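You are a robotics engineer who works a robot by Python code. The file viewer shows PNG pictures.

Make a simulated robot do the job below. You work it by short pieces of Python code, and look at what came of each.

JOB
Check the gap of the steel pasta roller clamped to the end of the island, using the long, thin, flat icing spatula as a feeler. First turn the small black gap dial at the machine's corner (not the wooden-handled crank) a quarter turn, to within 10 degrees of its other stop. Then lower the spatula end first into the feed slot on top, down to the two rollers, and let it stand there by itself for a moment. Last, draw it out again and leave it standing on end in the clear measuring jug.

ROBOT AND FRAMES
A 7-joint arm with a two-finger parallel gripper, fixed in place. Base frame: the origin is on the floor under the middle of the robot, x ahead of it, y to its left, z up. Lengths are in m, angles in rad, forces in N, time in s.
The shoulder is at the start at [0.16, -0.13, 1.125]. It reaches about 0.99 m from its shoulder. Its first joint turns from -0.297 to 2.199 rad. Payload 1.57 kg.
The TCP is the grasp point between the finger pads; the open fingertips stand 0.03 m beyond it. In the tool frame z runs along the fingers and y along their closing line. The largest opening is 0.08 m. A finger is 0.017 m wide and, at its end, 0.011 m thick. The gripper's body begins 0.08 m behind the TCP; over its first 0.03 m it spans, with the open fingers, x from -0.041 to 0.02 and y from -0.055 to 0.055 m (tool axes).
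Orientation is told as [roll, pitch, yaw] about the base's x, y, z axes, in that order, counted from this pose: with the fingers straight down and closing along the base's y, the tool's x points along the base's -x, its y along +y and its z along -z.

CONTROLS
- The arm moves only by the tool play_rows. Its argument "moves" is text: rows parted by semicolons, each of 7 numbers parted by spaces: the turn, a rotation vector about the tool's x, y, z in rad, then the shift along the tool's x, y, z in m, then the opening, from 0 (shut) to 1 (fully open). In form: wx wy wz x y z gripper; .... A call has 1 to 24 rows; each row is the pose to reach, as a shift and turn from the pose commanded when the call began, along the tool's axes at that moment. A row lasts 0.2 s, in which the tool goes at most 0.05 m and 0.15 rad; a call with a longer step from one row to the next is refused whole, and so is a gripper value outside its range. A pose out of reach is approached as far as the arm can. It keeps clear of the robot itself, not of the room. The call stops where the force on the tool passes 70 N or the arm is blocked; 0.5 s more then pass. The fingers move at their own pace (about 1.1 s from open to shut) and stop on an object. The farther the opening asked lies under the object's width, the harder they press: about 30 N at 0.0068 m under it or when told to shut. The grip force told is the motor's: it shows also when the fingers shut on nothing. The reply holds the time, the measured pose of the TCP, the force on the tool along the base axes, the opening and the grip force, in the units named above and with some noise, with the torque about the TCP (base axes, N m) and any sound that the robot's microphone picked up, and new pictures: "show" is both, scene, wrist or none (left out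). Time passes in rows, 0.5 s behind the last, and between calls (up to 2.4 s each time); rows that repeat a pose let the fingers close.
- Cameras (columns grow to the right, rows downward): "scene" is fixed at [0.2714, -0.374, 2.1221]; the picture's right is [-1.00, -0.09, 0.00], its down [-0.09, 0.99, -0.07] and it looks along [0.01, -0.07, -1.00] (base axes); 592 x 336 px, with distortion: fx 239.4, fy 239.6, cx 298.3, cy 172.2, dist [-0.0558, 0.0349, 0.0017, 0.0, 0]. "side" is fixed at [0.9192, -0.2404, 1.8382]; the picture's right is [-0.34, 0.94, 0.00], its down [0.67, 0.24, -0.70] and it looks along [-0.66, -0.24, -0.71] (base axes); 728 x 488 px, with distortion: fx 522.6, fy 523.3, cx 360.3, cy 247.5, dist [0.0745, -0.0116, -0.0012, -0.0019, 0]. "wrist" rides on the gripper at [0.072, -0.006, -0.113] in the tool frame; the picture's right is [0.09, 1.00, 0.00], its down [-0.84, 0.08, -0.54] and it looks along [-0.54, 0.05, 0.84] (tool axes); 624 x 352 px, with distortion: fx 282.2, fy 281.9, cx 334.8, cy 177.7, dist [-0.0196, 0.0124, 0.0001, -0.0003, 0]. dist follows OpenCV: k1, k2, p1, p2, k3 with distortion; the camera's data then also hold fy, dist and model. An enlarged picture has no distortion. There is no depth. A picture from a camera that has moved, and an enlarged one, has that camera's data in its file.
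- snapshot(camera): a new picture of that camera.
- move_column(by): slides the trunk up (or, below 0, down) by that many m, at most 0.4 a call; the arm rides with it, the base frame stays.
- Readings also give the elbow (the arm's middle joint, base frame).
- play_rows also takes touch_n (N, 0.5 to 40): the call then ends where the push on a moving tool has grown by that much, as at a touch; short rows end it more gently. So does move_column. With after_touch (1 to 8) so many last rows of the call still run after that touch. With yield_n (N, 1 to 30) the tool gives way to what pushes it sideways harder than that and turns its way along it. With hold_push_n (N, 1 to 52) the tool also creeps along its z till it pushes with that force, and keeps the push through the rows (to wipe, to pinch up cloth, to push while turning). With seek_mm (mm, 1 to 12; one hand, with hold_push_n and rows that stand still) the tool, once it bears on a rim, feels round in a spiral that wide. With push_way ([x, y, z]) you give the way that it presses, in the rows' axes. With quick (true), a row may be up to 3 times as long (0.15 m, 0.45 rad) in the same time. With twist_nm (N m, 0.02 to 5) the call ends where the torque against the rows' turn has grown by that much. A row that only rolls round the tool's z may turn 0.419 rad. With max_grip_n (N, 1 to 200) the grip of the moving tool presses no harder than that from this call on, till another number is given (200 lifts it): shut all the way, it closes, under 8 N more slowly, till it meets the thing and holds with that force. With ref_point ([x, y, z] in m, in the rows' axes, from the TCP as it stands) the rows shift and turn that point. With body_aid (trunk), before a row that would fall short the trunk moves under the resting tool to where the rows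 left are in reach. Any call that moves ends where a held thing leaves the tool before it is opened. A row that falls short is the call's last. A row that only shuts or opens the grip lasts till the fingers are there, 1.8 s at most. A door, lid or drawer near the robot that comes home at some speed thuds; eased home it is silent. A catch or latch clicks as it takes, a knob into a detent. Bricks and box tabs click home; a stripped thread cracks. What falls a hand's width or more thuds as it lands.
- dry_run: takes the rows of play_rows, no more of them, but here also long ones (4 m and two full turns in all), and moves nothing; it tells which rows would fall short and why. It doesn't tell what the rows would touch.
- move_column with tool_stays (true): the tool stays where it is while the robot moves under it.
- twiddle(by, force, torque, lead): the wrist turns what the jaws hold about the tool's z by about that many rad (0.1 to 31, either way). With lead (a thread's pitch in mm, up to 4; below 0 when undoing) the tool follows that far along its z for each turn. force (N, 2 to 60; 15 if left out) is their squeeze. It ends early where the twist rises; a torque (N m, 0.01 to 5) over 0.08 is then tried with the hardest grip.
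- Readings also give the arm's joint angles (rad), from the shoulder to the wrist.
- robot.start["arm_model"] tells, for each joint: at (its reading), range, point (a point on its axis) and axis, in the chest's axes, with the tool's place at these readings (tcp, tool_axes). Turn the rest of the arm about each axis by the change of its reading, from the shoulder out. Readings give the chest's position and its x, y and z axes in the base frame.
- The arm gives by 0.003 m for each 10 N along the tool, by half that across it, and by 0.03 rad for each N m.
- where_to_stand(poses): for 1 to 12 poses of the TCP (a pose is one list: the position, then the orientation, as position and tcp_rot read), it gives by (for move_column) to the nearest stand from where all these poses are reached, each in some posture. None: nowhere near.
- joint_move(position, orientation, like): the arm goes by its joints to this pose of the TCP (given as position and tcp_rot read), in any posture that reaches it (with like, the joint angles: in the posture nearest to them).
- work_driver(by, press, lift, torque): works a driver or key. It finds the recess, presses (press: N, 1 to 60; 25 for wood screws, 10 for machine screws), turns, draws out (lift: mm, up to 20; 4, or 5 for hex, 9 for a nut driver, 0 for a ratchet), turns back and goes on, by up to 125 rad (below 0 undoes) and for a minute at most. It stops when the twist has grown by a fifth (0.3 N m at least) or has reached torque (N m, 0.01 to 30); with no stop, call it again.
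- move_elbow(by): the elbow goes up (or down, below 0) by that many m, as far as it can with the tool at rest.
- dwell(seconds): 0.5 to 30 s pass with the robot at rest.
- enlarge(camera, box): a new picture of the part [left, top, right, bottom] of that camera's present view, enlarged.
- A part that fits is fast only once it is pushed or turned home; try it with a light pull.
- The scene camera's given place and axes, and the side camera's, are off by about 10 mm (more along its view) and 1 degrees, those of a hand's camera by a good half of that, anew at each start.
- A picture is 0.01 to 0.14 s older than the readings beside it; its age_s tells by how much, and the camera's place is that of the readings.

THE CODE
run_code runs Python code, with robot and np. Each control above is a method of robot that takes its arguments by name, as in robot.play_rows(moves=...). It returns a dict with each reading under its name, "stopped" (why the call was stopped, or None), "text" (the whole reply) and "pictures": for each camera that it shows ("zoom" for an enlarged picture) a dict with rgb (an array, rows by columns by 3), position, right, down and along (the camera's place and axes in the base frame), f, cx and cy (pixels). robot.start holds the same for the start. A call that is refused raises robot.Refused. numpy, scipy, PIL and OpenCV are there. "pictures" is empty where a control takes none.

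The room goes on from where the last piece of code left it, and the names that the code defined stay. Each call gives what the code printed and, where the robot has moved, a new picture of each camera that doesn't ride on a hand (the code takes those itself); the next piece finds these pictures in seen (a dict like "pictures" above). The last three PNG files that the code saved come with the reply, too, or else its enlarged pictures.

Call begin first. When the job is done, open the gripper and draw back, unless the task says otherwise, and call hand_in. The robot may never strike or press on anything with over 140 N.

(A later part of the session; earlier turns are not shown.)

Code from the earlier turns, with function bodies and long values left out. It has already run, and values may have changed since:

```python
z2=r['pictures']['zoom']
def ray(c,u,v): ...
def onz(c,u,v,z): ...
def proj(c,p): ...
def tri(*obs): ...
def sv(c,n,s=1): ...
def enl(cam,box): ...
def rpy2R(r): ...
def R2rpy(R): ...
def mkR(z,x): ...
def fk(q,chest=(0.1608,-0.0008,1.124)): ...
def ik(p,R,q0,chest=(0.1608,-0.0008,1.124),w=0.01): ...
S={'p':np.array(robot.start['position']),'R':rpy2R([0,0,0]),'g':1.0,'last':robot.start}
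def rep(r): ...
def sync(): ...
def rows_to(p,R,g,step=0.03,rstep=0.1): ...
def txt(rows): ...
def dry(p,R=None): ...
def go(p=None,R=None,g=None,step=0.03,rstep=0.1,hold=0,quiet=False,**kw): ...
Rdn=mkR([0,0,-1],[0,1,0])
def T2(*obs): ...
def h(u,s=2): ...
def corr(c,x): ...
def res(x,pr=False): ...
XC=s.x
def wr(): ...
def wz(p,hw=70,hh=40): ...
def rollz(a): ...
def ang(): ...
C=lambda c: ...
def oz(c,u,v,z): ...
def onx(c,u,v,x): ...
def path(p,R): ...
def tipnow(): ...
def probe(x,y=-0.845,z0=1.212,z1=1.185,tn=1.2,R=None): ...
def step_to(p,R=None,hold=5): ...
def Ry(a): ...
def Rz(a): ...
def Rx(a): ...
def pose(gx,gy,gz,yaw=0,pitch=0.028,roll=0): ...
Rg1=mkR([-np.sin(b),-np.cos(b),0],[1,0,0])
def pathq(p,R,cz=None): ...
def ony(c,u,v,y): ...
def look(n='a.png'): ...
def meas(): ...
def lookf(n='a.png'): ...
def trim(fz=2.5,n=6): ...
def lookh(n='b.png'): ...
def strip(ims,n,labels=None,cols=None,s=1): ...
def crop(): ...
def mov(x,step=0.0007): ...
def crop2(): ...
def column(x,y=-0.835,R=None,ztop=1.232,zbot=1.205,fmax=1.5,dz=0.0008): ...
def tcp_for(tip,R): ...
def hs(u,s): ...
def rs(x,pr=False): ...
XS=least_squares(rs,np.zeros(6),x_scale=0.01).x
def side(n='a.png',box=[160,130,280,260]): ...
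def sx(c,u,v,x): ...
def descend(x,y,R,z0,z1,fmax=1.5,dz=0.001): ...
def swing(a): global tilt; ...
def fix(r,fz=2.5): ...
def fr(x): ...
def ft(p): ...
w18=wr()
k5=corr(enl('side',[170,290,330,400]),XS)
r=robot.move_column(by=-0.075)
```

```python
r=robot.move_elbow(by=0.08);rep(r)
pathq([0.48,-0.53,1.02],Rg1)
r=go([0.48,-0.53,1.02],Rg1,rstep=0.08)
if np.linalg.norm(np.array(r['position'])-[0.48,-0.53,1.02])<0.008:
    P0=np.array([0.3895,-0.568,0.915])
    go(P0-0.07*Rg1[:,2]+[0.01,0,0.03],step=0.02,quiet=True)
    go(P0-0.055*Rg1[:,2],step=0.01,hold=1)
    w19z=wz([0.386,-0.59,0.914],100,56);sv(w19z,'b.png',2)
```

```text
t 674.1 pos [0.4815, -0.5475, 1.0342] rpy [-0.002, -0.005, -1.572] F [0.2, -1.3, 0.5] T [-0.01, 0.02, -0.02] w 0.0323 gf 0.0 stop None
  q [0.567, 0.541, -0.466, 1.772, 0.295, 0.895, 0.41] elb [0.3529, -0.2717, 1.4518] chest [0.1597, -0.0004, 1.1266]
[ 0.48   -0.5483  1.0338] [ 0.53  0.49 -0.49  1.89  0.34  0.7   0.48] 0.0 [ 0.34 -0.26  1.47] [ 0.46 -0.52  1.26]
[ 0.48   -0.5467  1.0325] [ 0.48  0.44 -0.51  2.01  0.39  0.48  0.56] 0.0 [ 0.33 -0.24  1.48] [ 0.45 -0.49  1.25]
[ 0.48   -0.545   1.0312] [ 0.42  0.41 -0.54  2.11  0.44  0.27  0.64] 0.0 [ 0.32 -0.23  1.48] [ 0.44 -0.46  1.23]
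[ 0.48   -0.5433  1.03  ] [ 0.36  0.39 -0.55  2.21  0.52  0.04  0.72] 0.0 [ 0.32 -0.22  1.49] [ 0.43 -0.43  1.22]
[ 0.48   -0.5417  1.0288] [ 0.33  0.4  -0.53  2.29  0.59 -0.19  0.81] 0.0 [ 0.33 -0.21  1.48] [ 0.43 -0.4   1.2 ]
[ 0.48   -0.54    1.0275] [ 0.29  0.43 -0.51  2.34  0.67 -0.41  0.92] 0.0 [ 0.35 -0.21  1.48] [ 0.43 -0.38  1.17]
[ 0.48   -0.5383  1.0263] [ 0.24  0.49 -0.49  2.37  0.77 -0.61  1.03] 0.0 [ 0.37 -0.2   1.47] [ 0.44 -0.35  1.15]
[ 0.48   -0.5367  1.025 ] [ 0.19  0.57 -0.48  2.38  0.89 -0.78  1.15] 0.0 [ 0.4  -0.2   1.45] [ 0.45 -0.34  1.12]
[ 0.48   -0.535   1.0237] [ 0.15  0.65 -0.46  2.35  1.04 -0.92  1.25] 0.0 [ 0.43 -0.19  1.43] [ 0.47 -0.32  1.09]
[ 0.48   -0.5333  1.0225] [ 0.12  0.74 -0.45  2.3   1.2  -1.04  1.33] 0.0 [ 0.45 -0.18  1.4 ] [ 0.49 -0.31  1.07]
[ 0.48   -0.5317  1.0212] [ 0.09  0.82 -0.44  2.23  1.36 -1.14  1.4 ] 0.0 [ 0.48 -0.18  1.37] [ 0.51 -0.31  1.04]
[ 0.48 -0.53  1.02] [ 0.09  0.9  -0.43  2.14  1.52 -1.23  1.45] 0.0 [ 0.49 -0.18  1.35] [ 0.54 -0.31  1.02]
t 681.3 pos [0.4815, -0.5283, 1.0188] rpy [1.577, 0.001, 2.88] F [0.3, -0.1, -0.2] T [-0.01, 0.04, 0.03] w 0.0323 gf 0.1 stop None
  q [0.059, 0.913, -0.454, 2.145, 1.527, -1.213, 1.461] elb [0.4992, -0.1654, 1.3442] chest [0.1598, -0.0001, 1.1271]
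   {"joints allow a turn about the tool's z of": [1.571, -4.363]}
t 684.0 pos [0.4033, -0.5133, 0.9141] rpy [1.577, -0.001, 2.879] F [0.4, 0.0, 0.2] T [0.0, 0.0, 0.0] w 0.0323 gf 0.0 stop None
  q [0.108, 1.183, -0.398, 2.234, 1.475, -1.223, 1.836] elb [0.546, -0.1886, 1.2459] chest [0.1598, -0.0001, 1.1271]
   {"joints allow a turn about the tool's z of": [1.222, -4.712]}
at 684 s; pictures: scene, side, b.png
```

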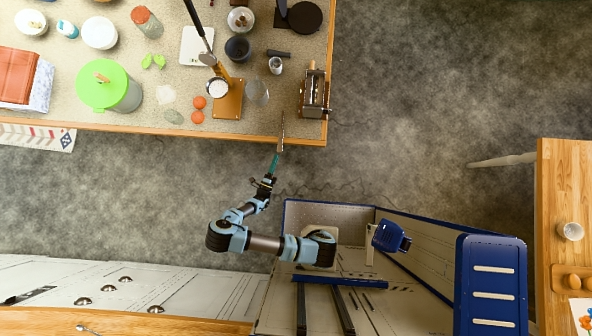

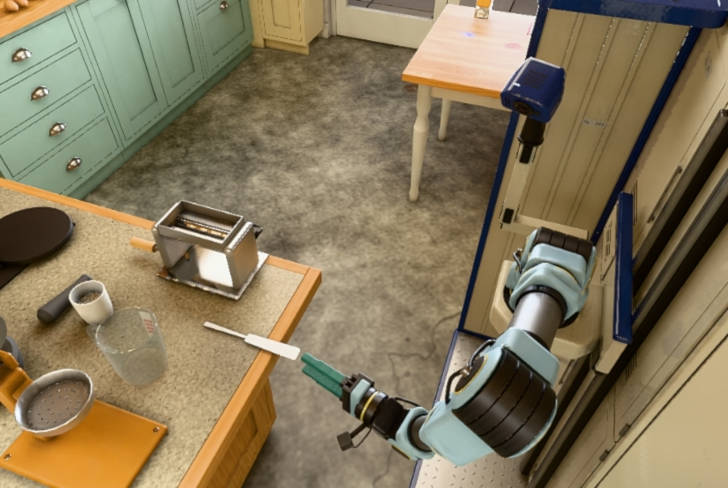

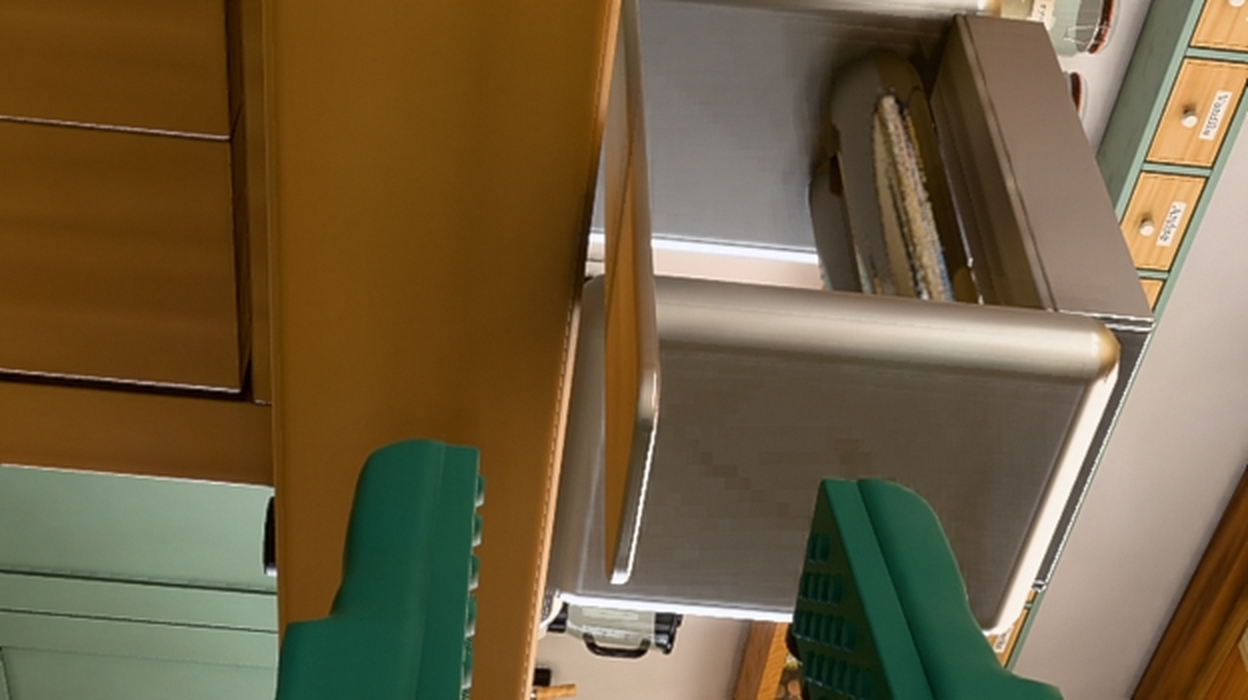

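```python
print(ony(w19z,636,480,-0.5612))
P0=np.array([0.3890,-0.5695,0.9145])
go(P0,step=0.005,touch_n=3,g=0.25)
a=wz([0.386,-0.59,0.914],100,56);sv(a,'a.png',2)
r=go(g=0.0,hold=5,max_grip_n=30)
Rm=rpy2R(r['tcp_rot']);pm=np.array(r['position'])
go(S['p']+[0,0,0.03],step=0.005,hold=2)
a=wr();sv(a,'b.png',2)
k6=corr(enl('side',[170,280,340,410]),XS);sv(k6,'c.png',1.5)
```

```text
[ 0.3899 -0.5612  0.9146]
t 686.8 pos [0.3891, -0.5691, 0.9134] rpy [1.577, -0.001, 2.879] F [-0.1, -0.3, -0.4] T [0.0, -0.02, -0.03] w 0.0196 gf 0.1 stop None
  q [0.194, 1.21, -0.478, 2.189, 1.351, -1.173, 1.857] elb [0.537, -0.2206, 1.2346] chest [0.1614, 0.0002, 1.1223]
   {"joints allow a turn about the tool's z of": [1.222, -4.887]}
t 688.6 pos [0.3887, -0.5689, 0.9128] rpy [1.576, -0.002, 2.88] F [-0.4, 0.9, 0.2] T [0.06, -0.02, 0.01] w 0.0053 gf 30.2 stop None
  q [0.194, 1.208, -0.478, 2.192, 1.351, -1.173, 1.857] elb [0.5404, -0.2242, 1.2332] chest [0.1614, 0.0002, 1.1223]
   {'mean force': [-0.02, -0.19, -0.2], "joints allow a turn about the tool's z of": [1.222, -4.887]}
t 690.5 pos [0.3898, -0.5682, 0.9434] rpy [1.576, -0.002, 2.882] F [1.1, 1.0, -0.2] T [0.04, -0.02, 0.01] w 0.0053 gf 29.8 stop None
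  q [0.18, 1.129, -0.503, 2.236, 1.33, -1.164, 1.824] elb [0.5296, -0.2146, 1.267] chest [0.1614, 0.0003, 1.1223]
   {'mean force': [-0.23, 0.26, -0.22], "joints allow a turn about the tool's z of": [1.222, -4.887]}
at 691 s; pictures: scene, side, a.png, b.png, c.png
```

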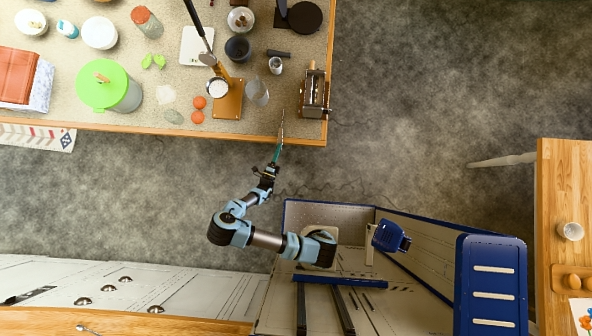

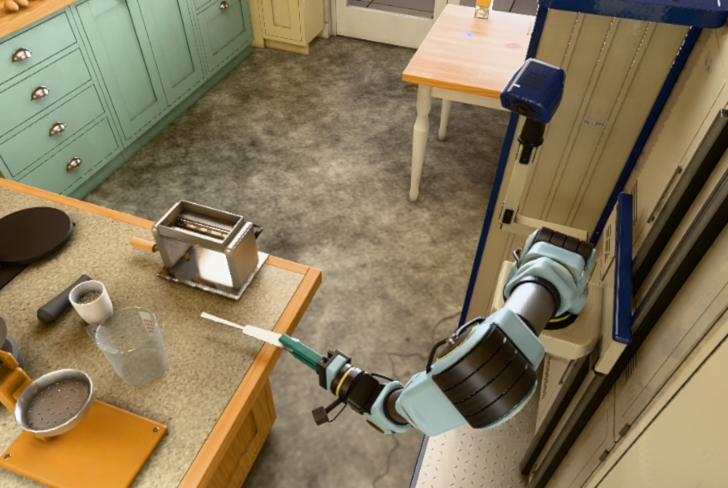

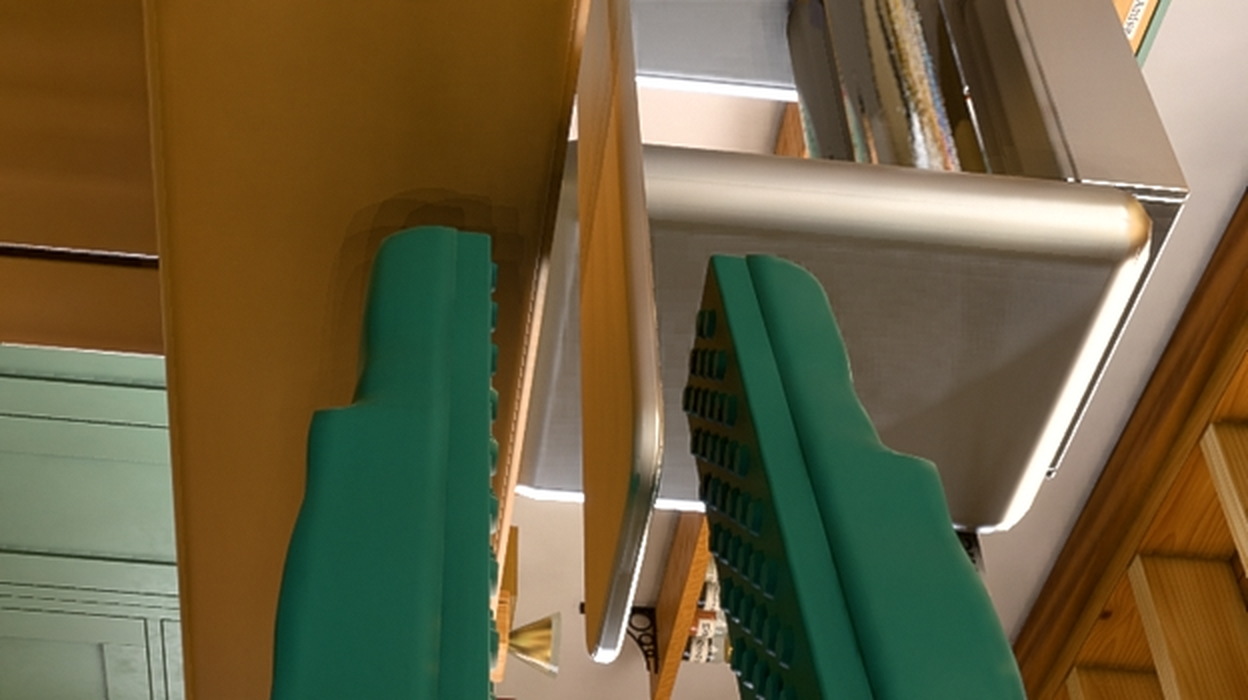

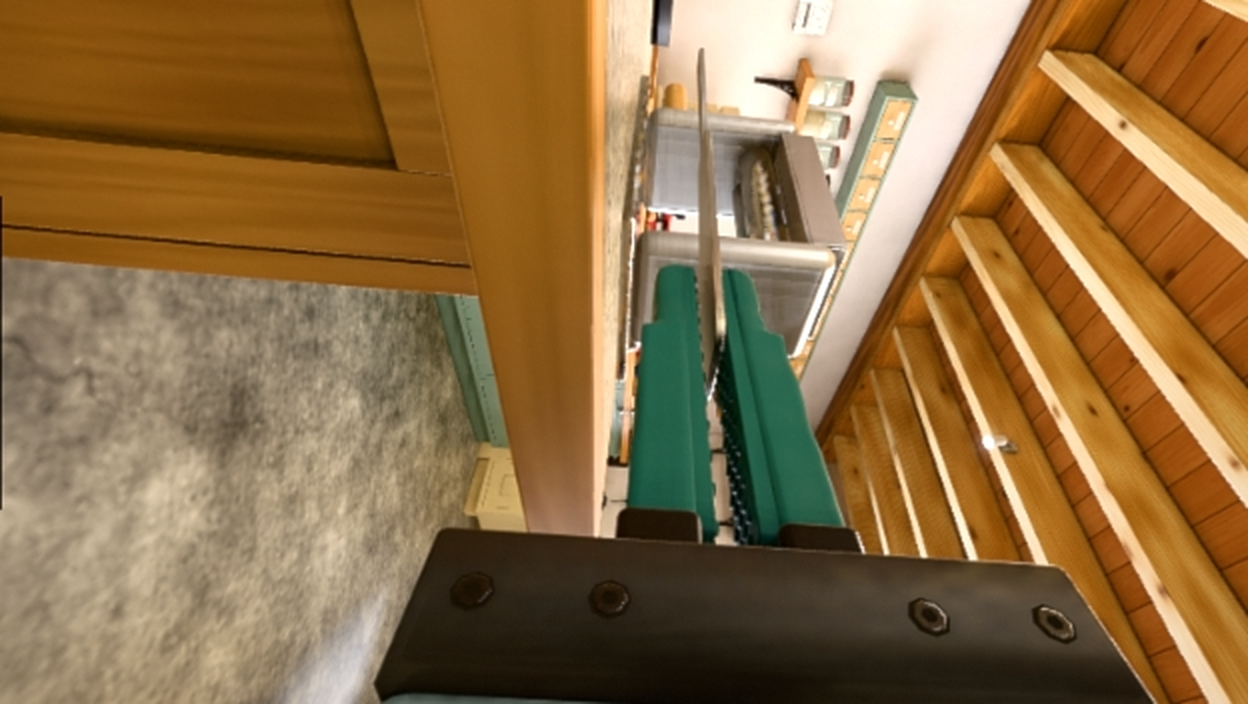

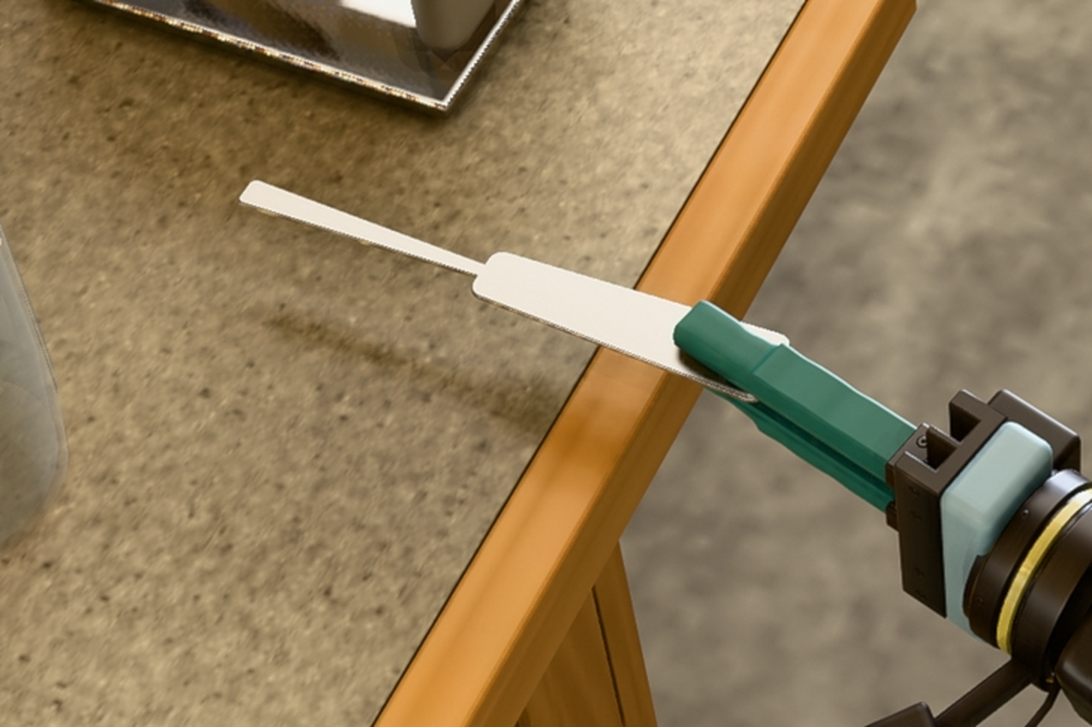

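```python
he=onz(k5,hs(244,1.5),hs(222,1.5),0.912);bt=onz(k5,hs(858,1.5),hs(428,1.5),0.916);print(he,bt,np.linalg.norm(he-bt))
r=S['last'];R2=rpy2R(r['tcp_rot']);p2=np.array(r['position'])
he2=onz(k6,hs(246,1.5),hs(191,1.5),p2[2]+0.002);nk=onz(k6,hs(482,1.5),hs(269,1.5),p2[2]+0.002);print(R2.T@(he2-p2),R2.T@(nk-p2))
TIP=Rm.T@(np.array([0.3868,-0.7795,0.913])-pm);TOP=Rm.T@(np.array([0.3862,-0.5615,0.913])-pm);TIP[1]=TOP[1]=0.001;print(TIP,TOP)
dvec=(TIP-TOP)/np.linalg.norm(TIP-TOP);b=np.arctan2(dvec[0],dvec[2]);print(np.degrees(b))
Ri=mkR([0,-np.sin(b),-np.cos(b)],[0,1,0])
go([0.42,-0.58,1.10],step=0.02,quiet=True)
r=robot.move_column(by=0.07);S['last']=r;S['p']=S['p']+[0,0,0.07]
path([0.38,-0.68,1.34],Ri)
go([0.38,-0.68,1.34],Ri,step=0.02,rstep=0.08)
Rc2=Rx(np.radians(-19))@Ri
for t in([0.32,-1.036,1.08],[0.285,-1.036,0.926],[0.23,-1.036,0.926]):
    p=tcp_for(t,Rc2);print(p,'cam',p+Rc2@[0.08,0,-0.107],'tips',p+Rc2@[0,0,0.03],'blade at 1.056',np.array(t)-Rc2@dvec*(1.056-t[2])/np.cos(np.radians(19)));dry(p,Rc2)
```

```text
[ 0.3851 -0.7803  0.912 ] [ 0.3879 -0.5614  0.916 ] 0.21897022245724404
[0.0503 0.001  0.2053] [0.025  0.0015 0.1094]
[0.0526 0.001  0.2039] [-0.0043  0.001  -0.0065]
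15.145975445458157
[ 0.4156 -0.5911  1.1889] tip [ 0.4399 -0.7983  1.1602] wrist [ 0.4458 -0.3694  1.2125]
[ 0.4111 -0.6022  1.2078] tip [ 0.4566 -0.7987  1.1472] wrist [ 0.4167 -0.3831  1.2587]
[ 0.4067 -0.6133  1.2267] tip [ 0.4671 -0.7923  1.1336] wrist [ 0.3922 -0.4037  1.307 ]
[ 0.4022 -0.6244  1.2456] tip [ 0.4705 -0.7801  1.1213] wrist [ 0.3735 -0.4306  1.356 ]
[ 0.3978 -0.6356  1.2644] tip [ 0.4665 -0.7634  1.1118] wrist [ 0.3612 -0.4629  1.404 ]
[ 0.3933 -0.6467  1.2833] tip [ 0.4549 -0.7435  1.1067] wrist [ 0.3559 -0.4996  1.4495]
[ 0.3889 -0.6578  1.3022] tip [ 0.4363 -0.7223  1.1074] wrist [ 0.3575 -0.5393  1.4909]
[ 0.3844 -0.6689  1.3211] tip [ 0.4113 -0.7013  1.1148] wrist [ 0.3658 -0.5803  1.5271]
[ 0.38 -0.68  1.34] tip [ 0.381  -0.6825  1.1294] wrist [ 0.38   -0.6212  1.5572]
t 700.2 pos [0.3801, -0.6778, 1.3396] rpy [0.0, -0.267, -1.57] F [-0.7, 0.5, -0.3] T [-0.01, 0.02, 0.0] w 0.0053 gf 30.2 stop None
  q [0.419, 0.606, -1.239, 1.333, 0.572, 1.318, -0.016] elb [0.3667, -0.2632, 1.5233] chest [0.1602, -0.0008, 1.1959]
   {"joints allow a turn about the tool's z of": [3.316, -3.316]}
[ 0.319  -0.9651  1.2783] cam [ 0.319  -0.8388  1.322 ] tips [ 0.319  -0.9819  1.2535] blade at 1.056 [ 0.32   -1.0443  1.056 ]
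would fall short: row 6 (row 6: the arm is stretched; short by 0.01 m and 0.017 rad; no clear posture reaches the last pose from here; it does with the tool turned by [-0.367, -0.314, 0.209] rad about the base axes; with body_aid the robot looks for a place from which the rows are in reach)
[ 0.284  -0.9651  1.1243] cam [ 0.284  -0.8388  1.168 ] tips [ 0.284  -0.9819  1.0995] blade at 1.056 [ 0.285  -0.9912  1.056 ]
every row is in reach
[ 0.229  -0.9651  1.1243] cam [ 0.229  -0.8388  1.168 ] tips [ 0.229  -0.9819  1.0995] blade at 1.056 [ 0.23   -0.9912  1.056 ]
every row is in reach
at 700 s; pictures: scene, side
```

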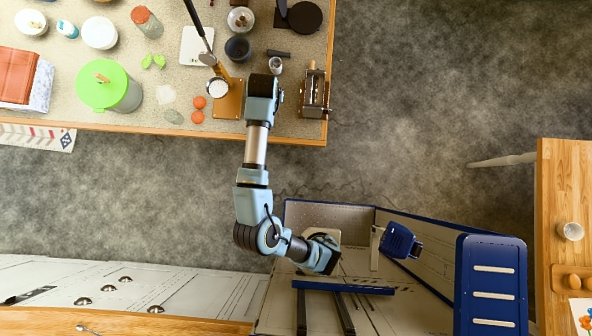

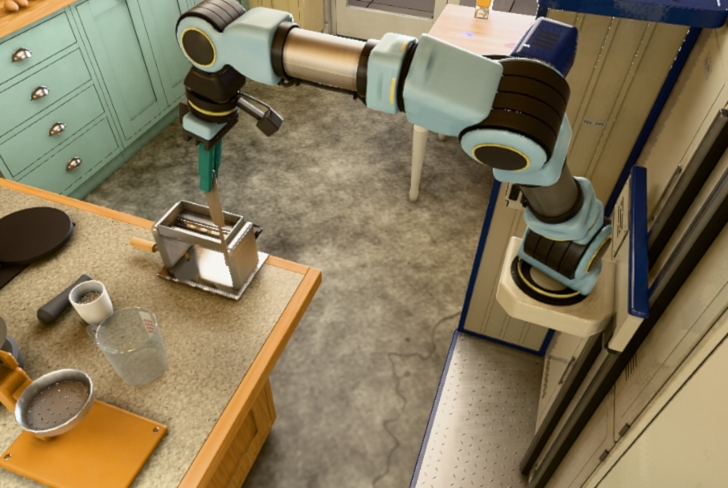

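```python
def ok(r): return (not r['stopped']) and np.linalg.norm(np.array(r['position'])-S['p'])<0.008 and 'out of reach' not in r['text']
for t in([0.32,-0.94,1.105],[0.32,-1.02,1.0],[0.295,-1.036,0.95],[0.28,-1.036,0.929]):
    r=go(tcp_for(t,Rc2),Rc2,step=0.015 if t[2]>0.96 else 0.005,quiet=True,**({} if t[2]>0.96 else {'touch_n':3}));print(tipnow(),r['joint angles'])
    if not ok(r): break
wa=wr();sv(wa,'a.png',2)
k4=enl('side',[130,180,330,360])
strip([a['rgb'][90:230,60:220] for a in(z2,k4)],'b.png',s=4)
```

```text
[ 0.3213 -0.937   1.1067] [0.836, 0.831, -1.073, 1.058, 0.798, 1.005, -0.159]
[ 0.3192 -1.0198  1.0019] [1.033, 1.072, -0.951, 0.794, 0.86, 0.942, -0.108]
[ 0.2952 -1.0353  0.9525] [1.079, 1.136, -0.935, 0.801, 0.922, 0.881, -0.173]
[ 0.2797 -1.035   0.9307] [1.089, 1.14, -0.908, 0.852, 0.935, 0.833, -0.222]
at 711 s; pictures: scene, side, a.png, b.png
```

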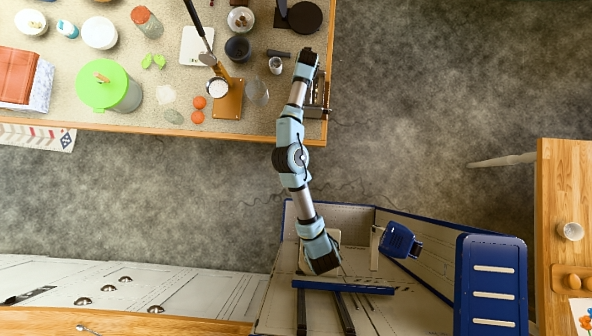

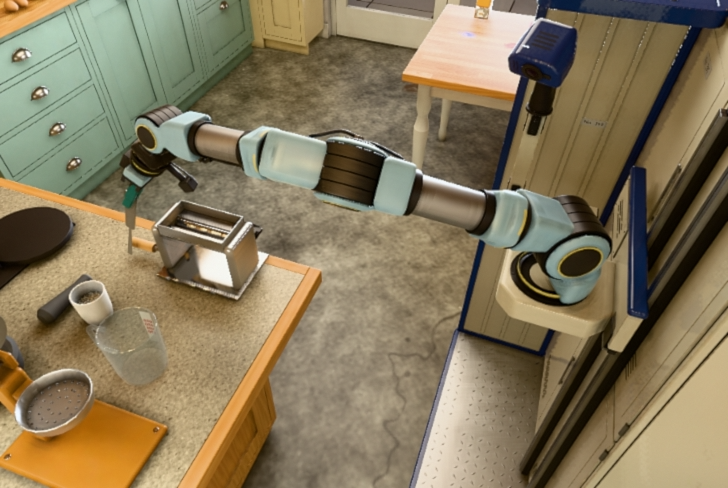

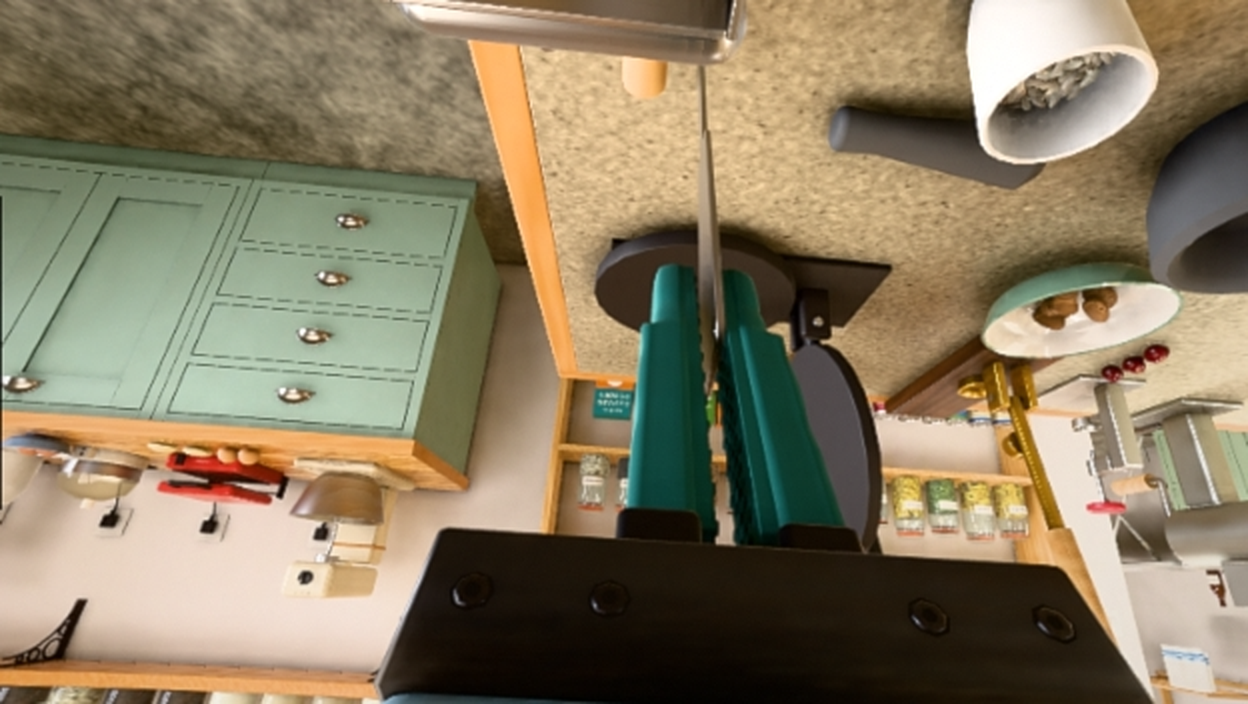

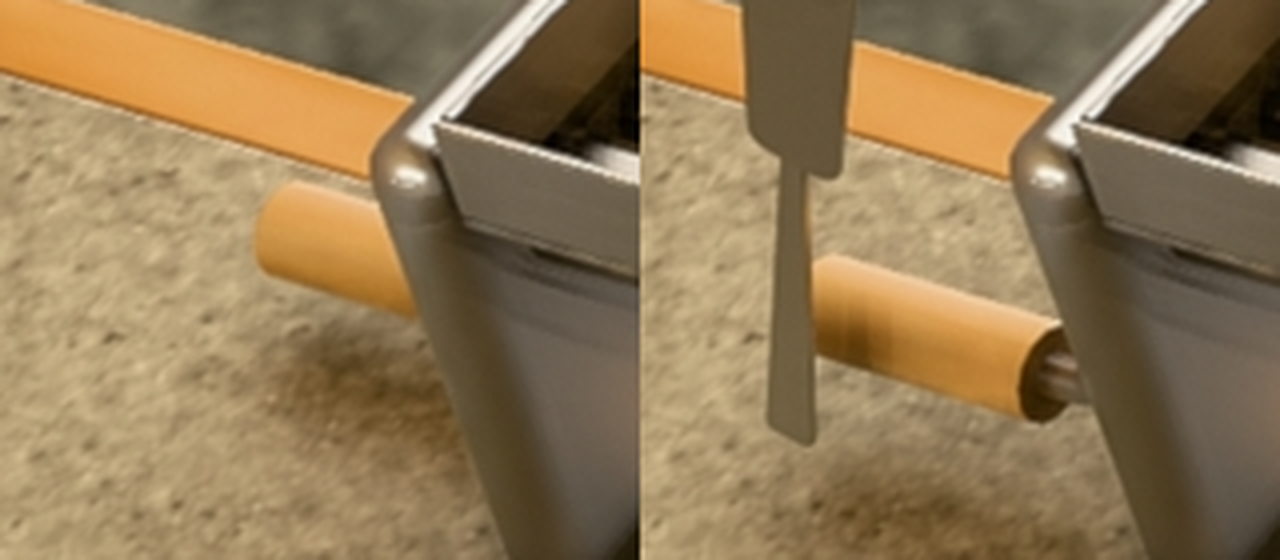

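```python
for x in (0.262,0.252,0.242,0.233):
    r=go(tcp_for([x,-1.034,0.925],Rc2),step=0.0015,hold=2,quiet=True)
    print(tipnow(),r['mean force'],r['torque'],r['grip_width'])
    if np.linalg.norm(r['mean force'])>5: break
k4=enl('side',[130,180,330,360])
strip([a['rgb'][90:230,60:220] for a in(z2,k4)],'b.png',s=4)
```

```text
[ 0.2637 -1.0331  0.9259] [1.3, -0.39, -0.46] [0.02, -0.21, 0.08] 0.0053
[ 0.2546 -1.0328  0.9277] [1.65, 0.3, -0.95] [0.06, -0.28, 0.12] 0.0053
[ 0.2427 -1.0316  0.9268] [1.63, 0.24, -0.59] [0.08, -0.3, 0.1] 0.0053
[ 0.2345 -1.0326  0.9269] [1.39, 0.31, -0.53] [0.01, -0.23, 0.09] 0.0053
at 720 s; pictures: scene, side, b.png
```

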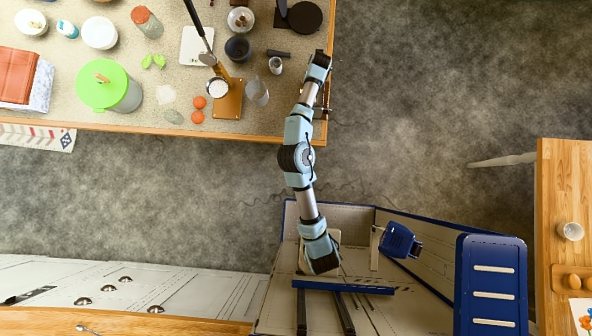

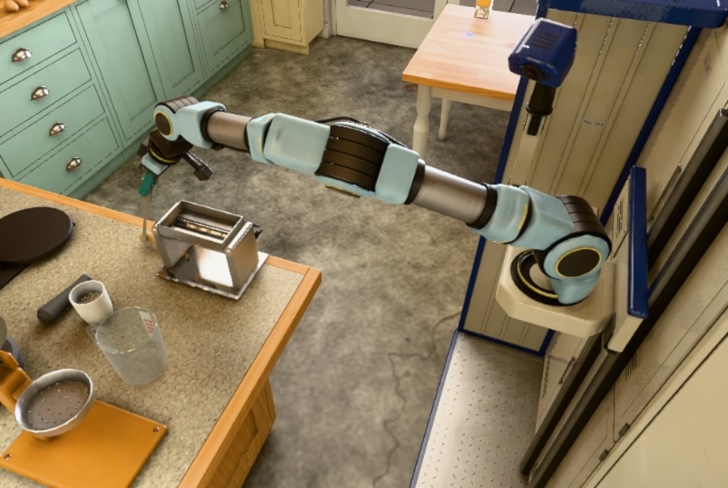

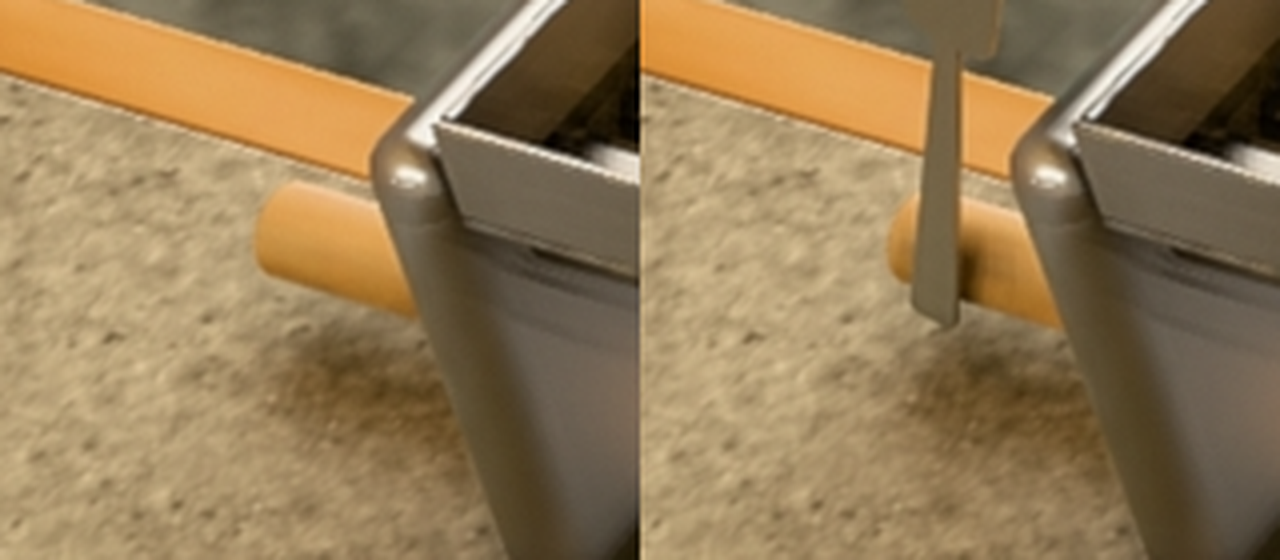

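```python
go(tcp_for([0.2308,-1.034,0.925],Rc2),step=0.001,hold=2,quiet=True)
for t in([0.28,-1.036,0.93],[0.32,-1.02,1.0],[0.32,-0.94,1.105]):
    r=go(tcp_for(t,Rc2),Rc2,step=0.012,quiet=True)
    if not ok(r): raise SystemExit
def crank(n='c.png'):
    k4=enl('side',[130,180,330,360]);strip([a['rgb'][90:230,60:220] for a in(z2,k4)],n,s=3)
crank()
go(tcp_for([0.26,-0.83,1.10],Ri),Ri,step=0.015,quiet=True)
Y0=-0.845
go(tcp_for([0.2355,Y0,1.075],Ri),Ri,step=0.01,quiet=True)
go(tcp_for([0.2355,Y0,1.032],Ri),Ri,step=0.005,touch_n=3)
print(tipnow())
def lookf(n='a.png'):
    c=corr(enl('wrist',[305,5,395,56]),XC);sv(c,n,2);return c
c1=lookf();sa=side('b.png')
```

```text
t 731.7 pos [0.2342, -0.8396, 1.2436] rpy [-0.003, -0.267, -1.572] F [-0.1, -1.4, -0.6] T [0.0, 0.03, 0.01] w 0.0053 gf 29.7 stop None
  q [1.035, 0.887, -0.998, 0.995, 0.771, 1.302, -0.255] elb [0.3022, -0.4302, 1.4322] chest [0.1609, -0.0019, 1.1954]
   {"joints allow a turn about the tool's z of": [3.316, -2.967]}
[ 0.2346 -0.8426  1.033 ]
at 732 s; pictures: scene, side, c.png, a.png, b.png
```

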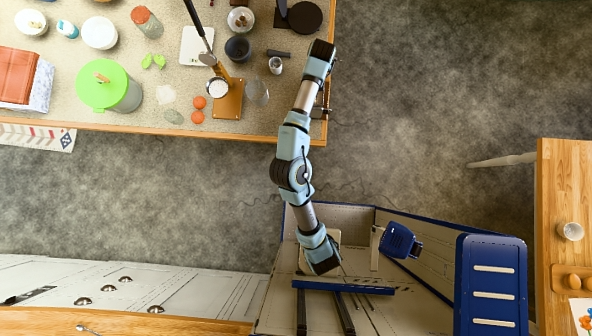

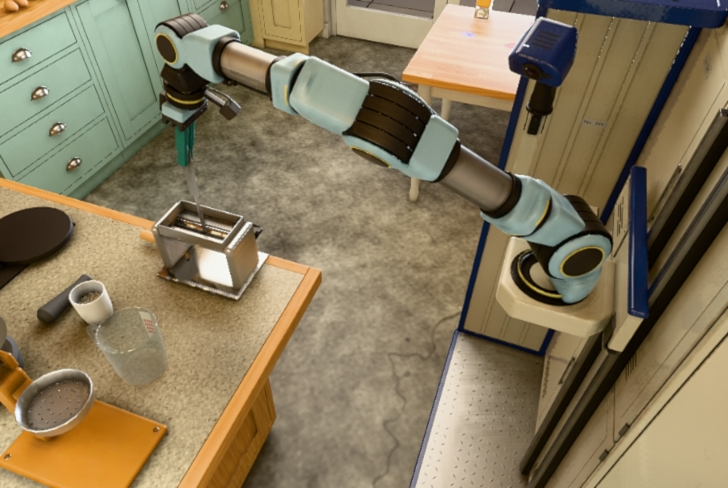

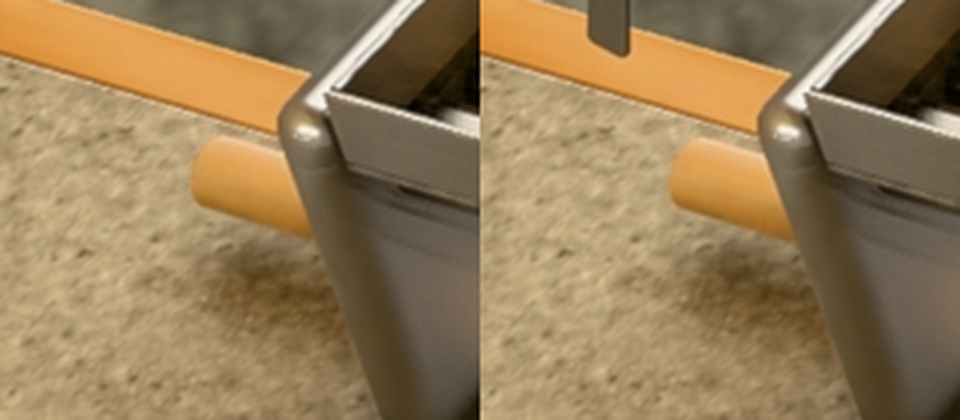

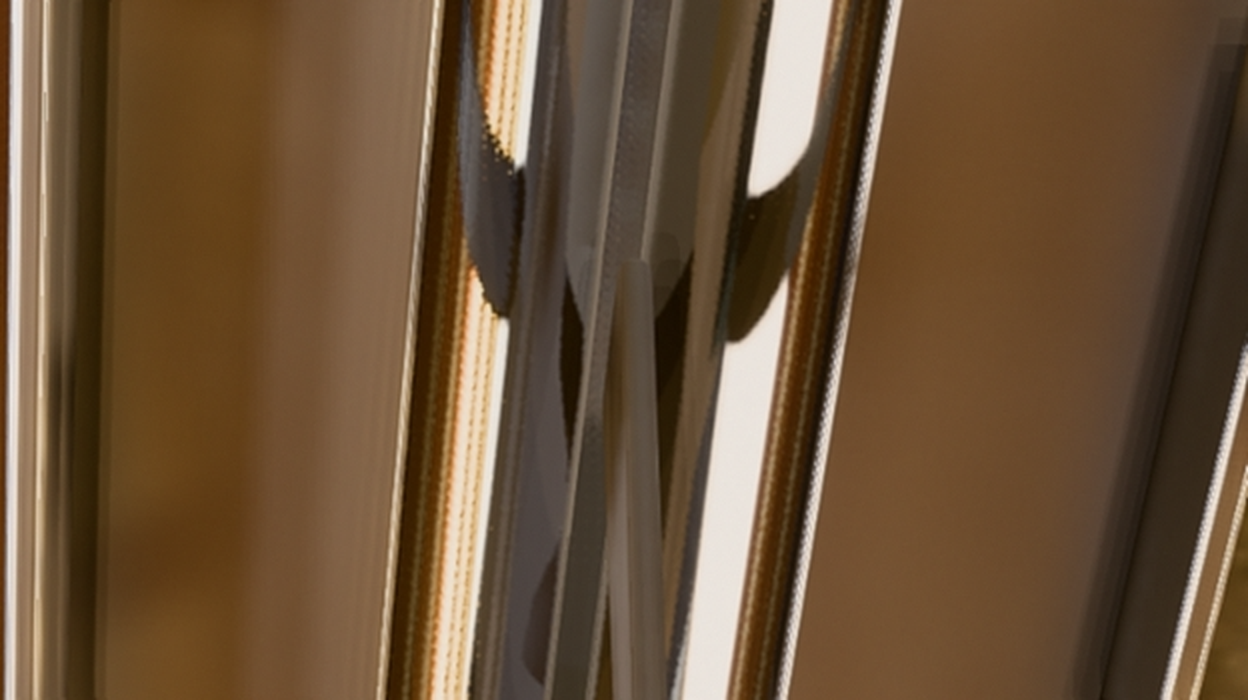

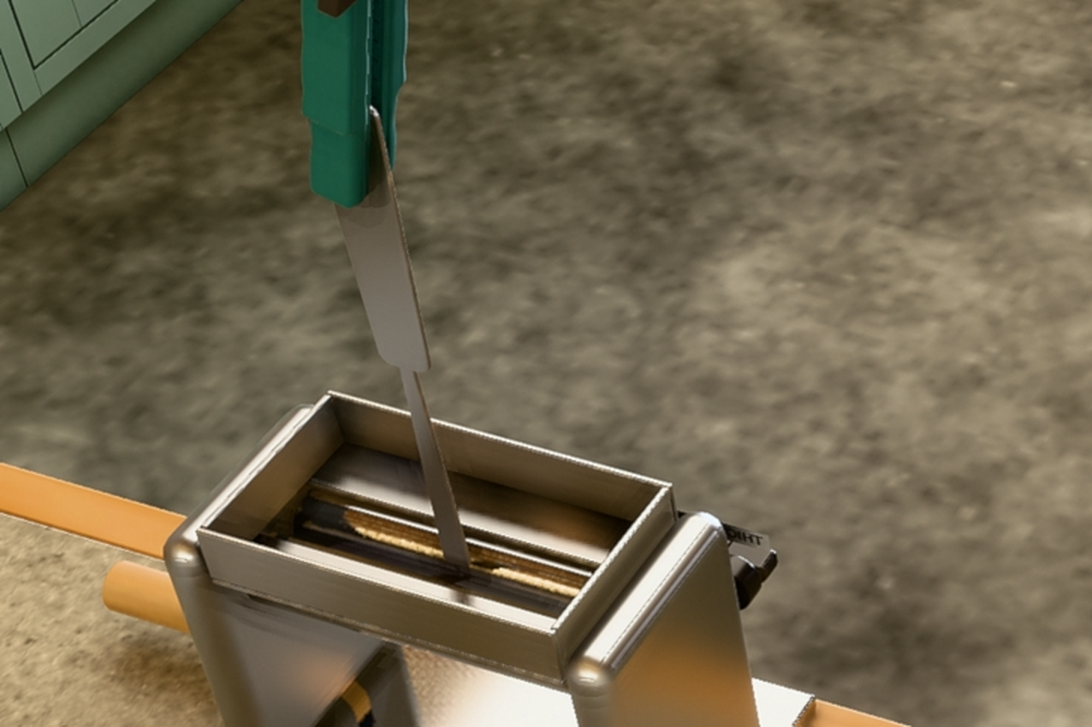

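```python
X1=0.2355
for z in np.arange(1.029,0.995,-0.001):
    r=go(tcp_for([X1,Y0,z],Ri),step=0.002,hold=2,quiet=True)
    print(round(z,4),tipnow(),r['mean force'],r['torque'])
    if r['mean force'][2]>2.0 or abs(r['torque'][1])>0.35: break
c1=lookf();sa=side('b.png')
```

```text
1.029 [ 0.2353 -0.8455  1.0298] [0.12, -0.21, -0.41] [-0.02, -0.02, -0.01]
1.028 [ 0.2335 -0.8442  1.0286] [0.05, 0.15, -0.92] [0.02, 0.01, 0.01]
1.027 [ 0.2334 -0.8441  1.0286] [0.39, -0.18, -0.51] [0.0, 0.0, -0.01]
1.026 [ 0.2346 -0.8436  1.0252] [0.07, -0.2, -0.25] [0.0, -0.02, -0.01]
1.025 [ 0.2349 -0.8433  1.025 ] [-0.3, -0.2, -0.62] [-0.04, -0.05, -0.04]
1.024 [ 0.2354 -0.8431  1.0256] [-0.42, -0.05, -0.51] [-0.01, -0.01, 0.0]
1.023 [ 0.2342 -0.8432  1.0223] [-0.34, 0.07, -0.58] [-0.05, -0.03, 0.01]
1.022 [ 0.2341 -0.8432  1.0224] [-0.03, 0.02, 0.0] [-0.03, -0.06, 0.0]
1.021 [ 0.2349 -0.8438  1.0215] [-0.06, -0.14, -0.29] [0.0, 0.01, 0.02]
1.02 [ 0.2354 -0.8437  1.0201] [-0.16, -0.07, -0.15] [-0.01, -0.02, 0.02]
1.019 [ 0.2353 -0.8438  1.0202] [-0.18, 0.17, -0.84] [-0.01, 0.01, 0.02]
1.018 [ 0.2366 -0.8429  1.0199] [0.46, -0.1, 1.42] [-0.01, 0.0, -0.04]
1.017 [ 0.2361 -0.8427  1.0198] [0.41, 0.15, 2.46] [-0.07, -0.09, 0.03]
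at 741 s; pictures: scene, side, a.png, b.png
```

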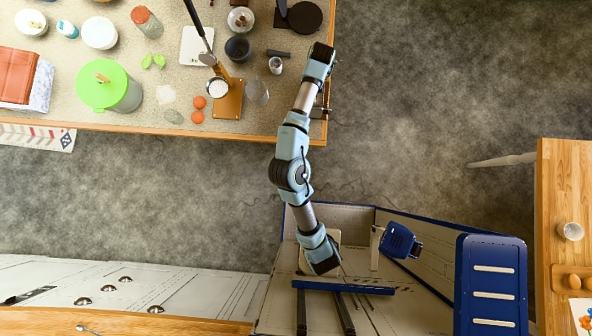

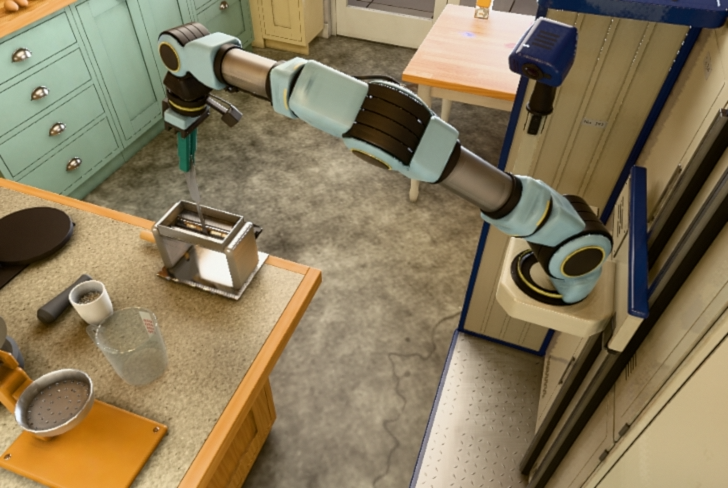

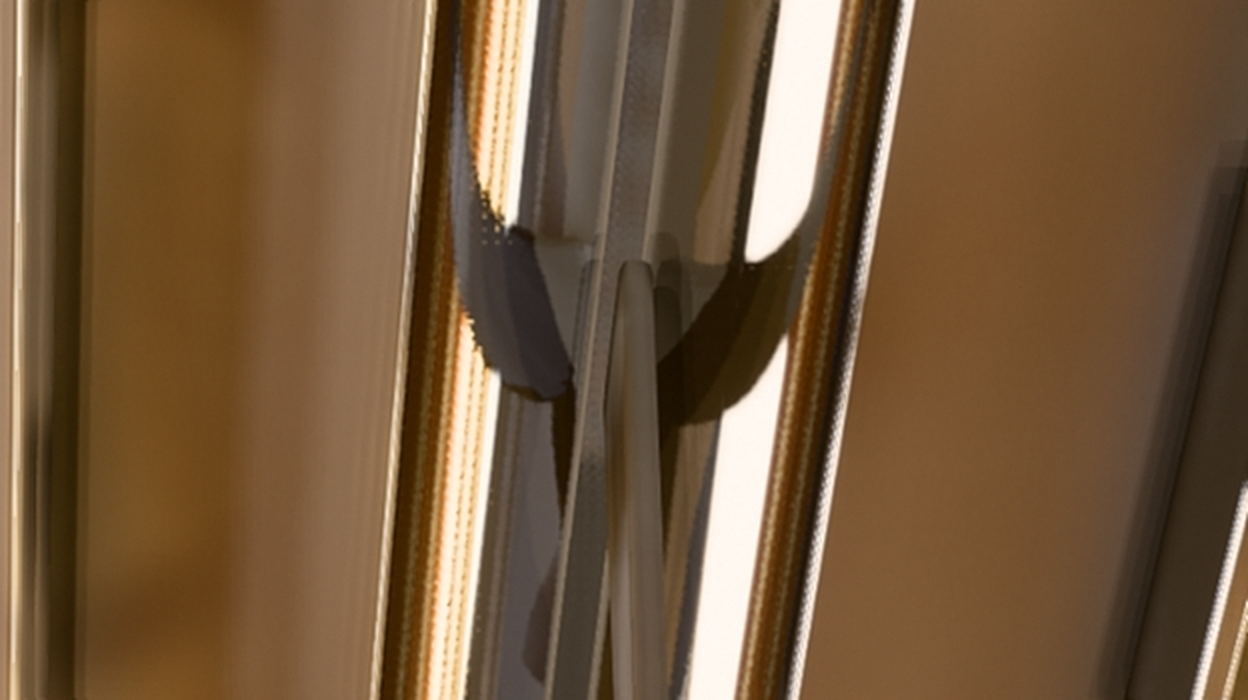

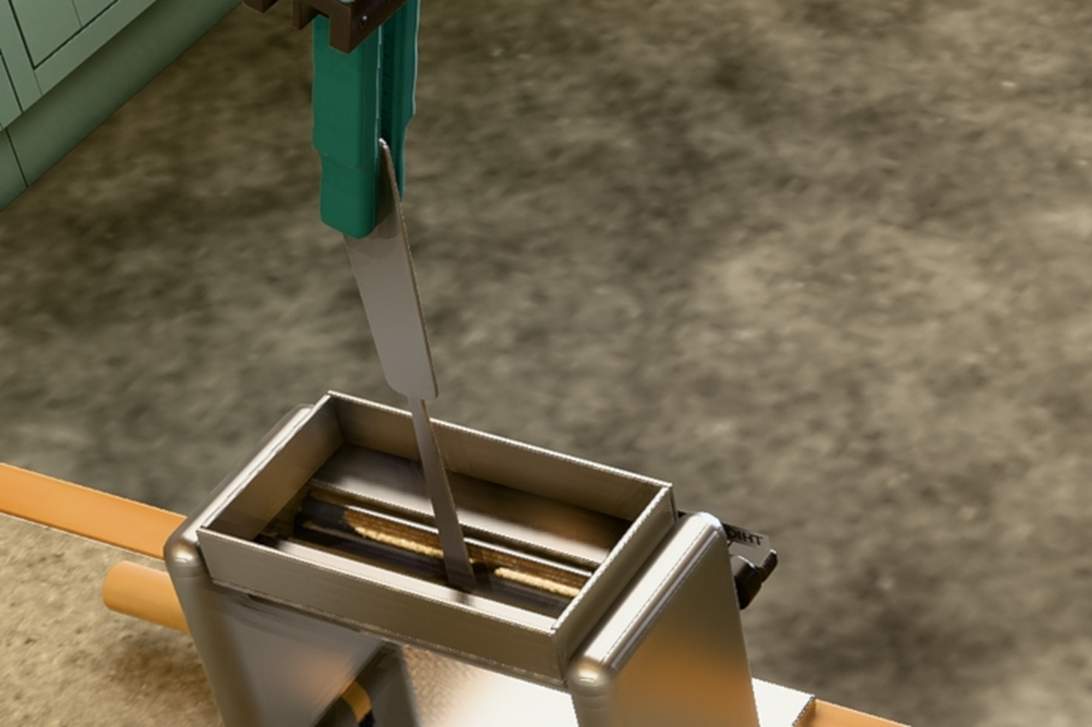

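```python
import inspect
c=lookf('a.png'); s=side('b.png',[160,90,300,260]); w=wr(); sv(w,'w.png',2)
print(tipnow())
```

```text
[ 0.2361 -0.8427  1.0198]
at 741 s; pictures: a.png, b.png, w.png
```

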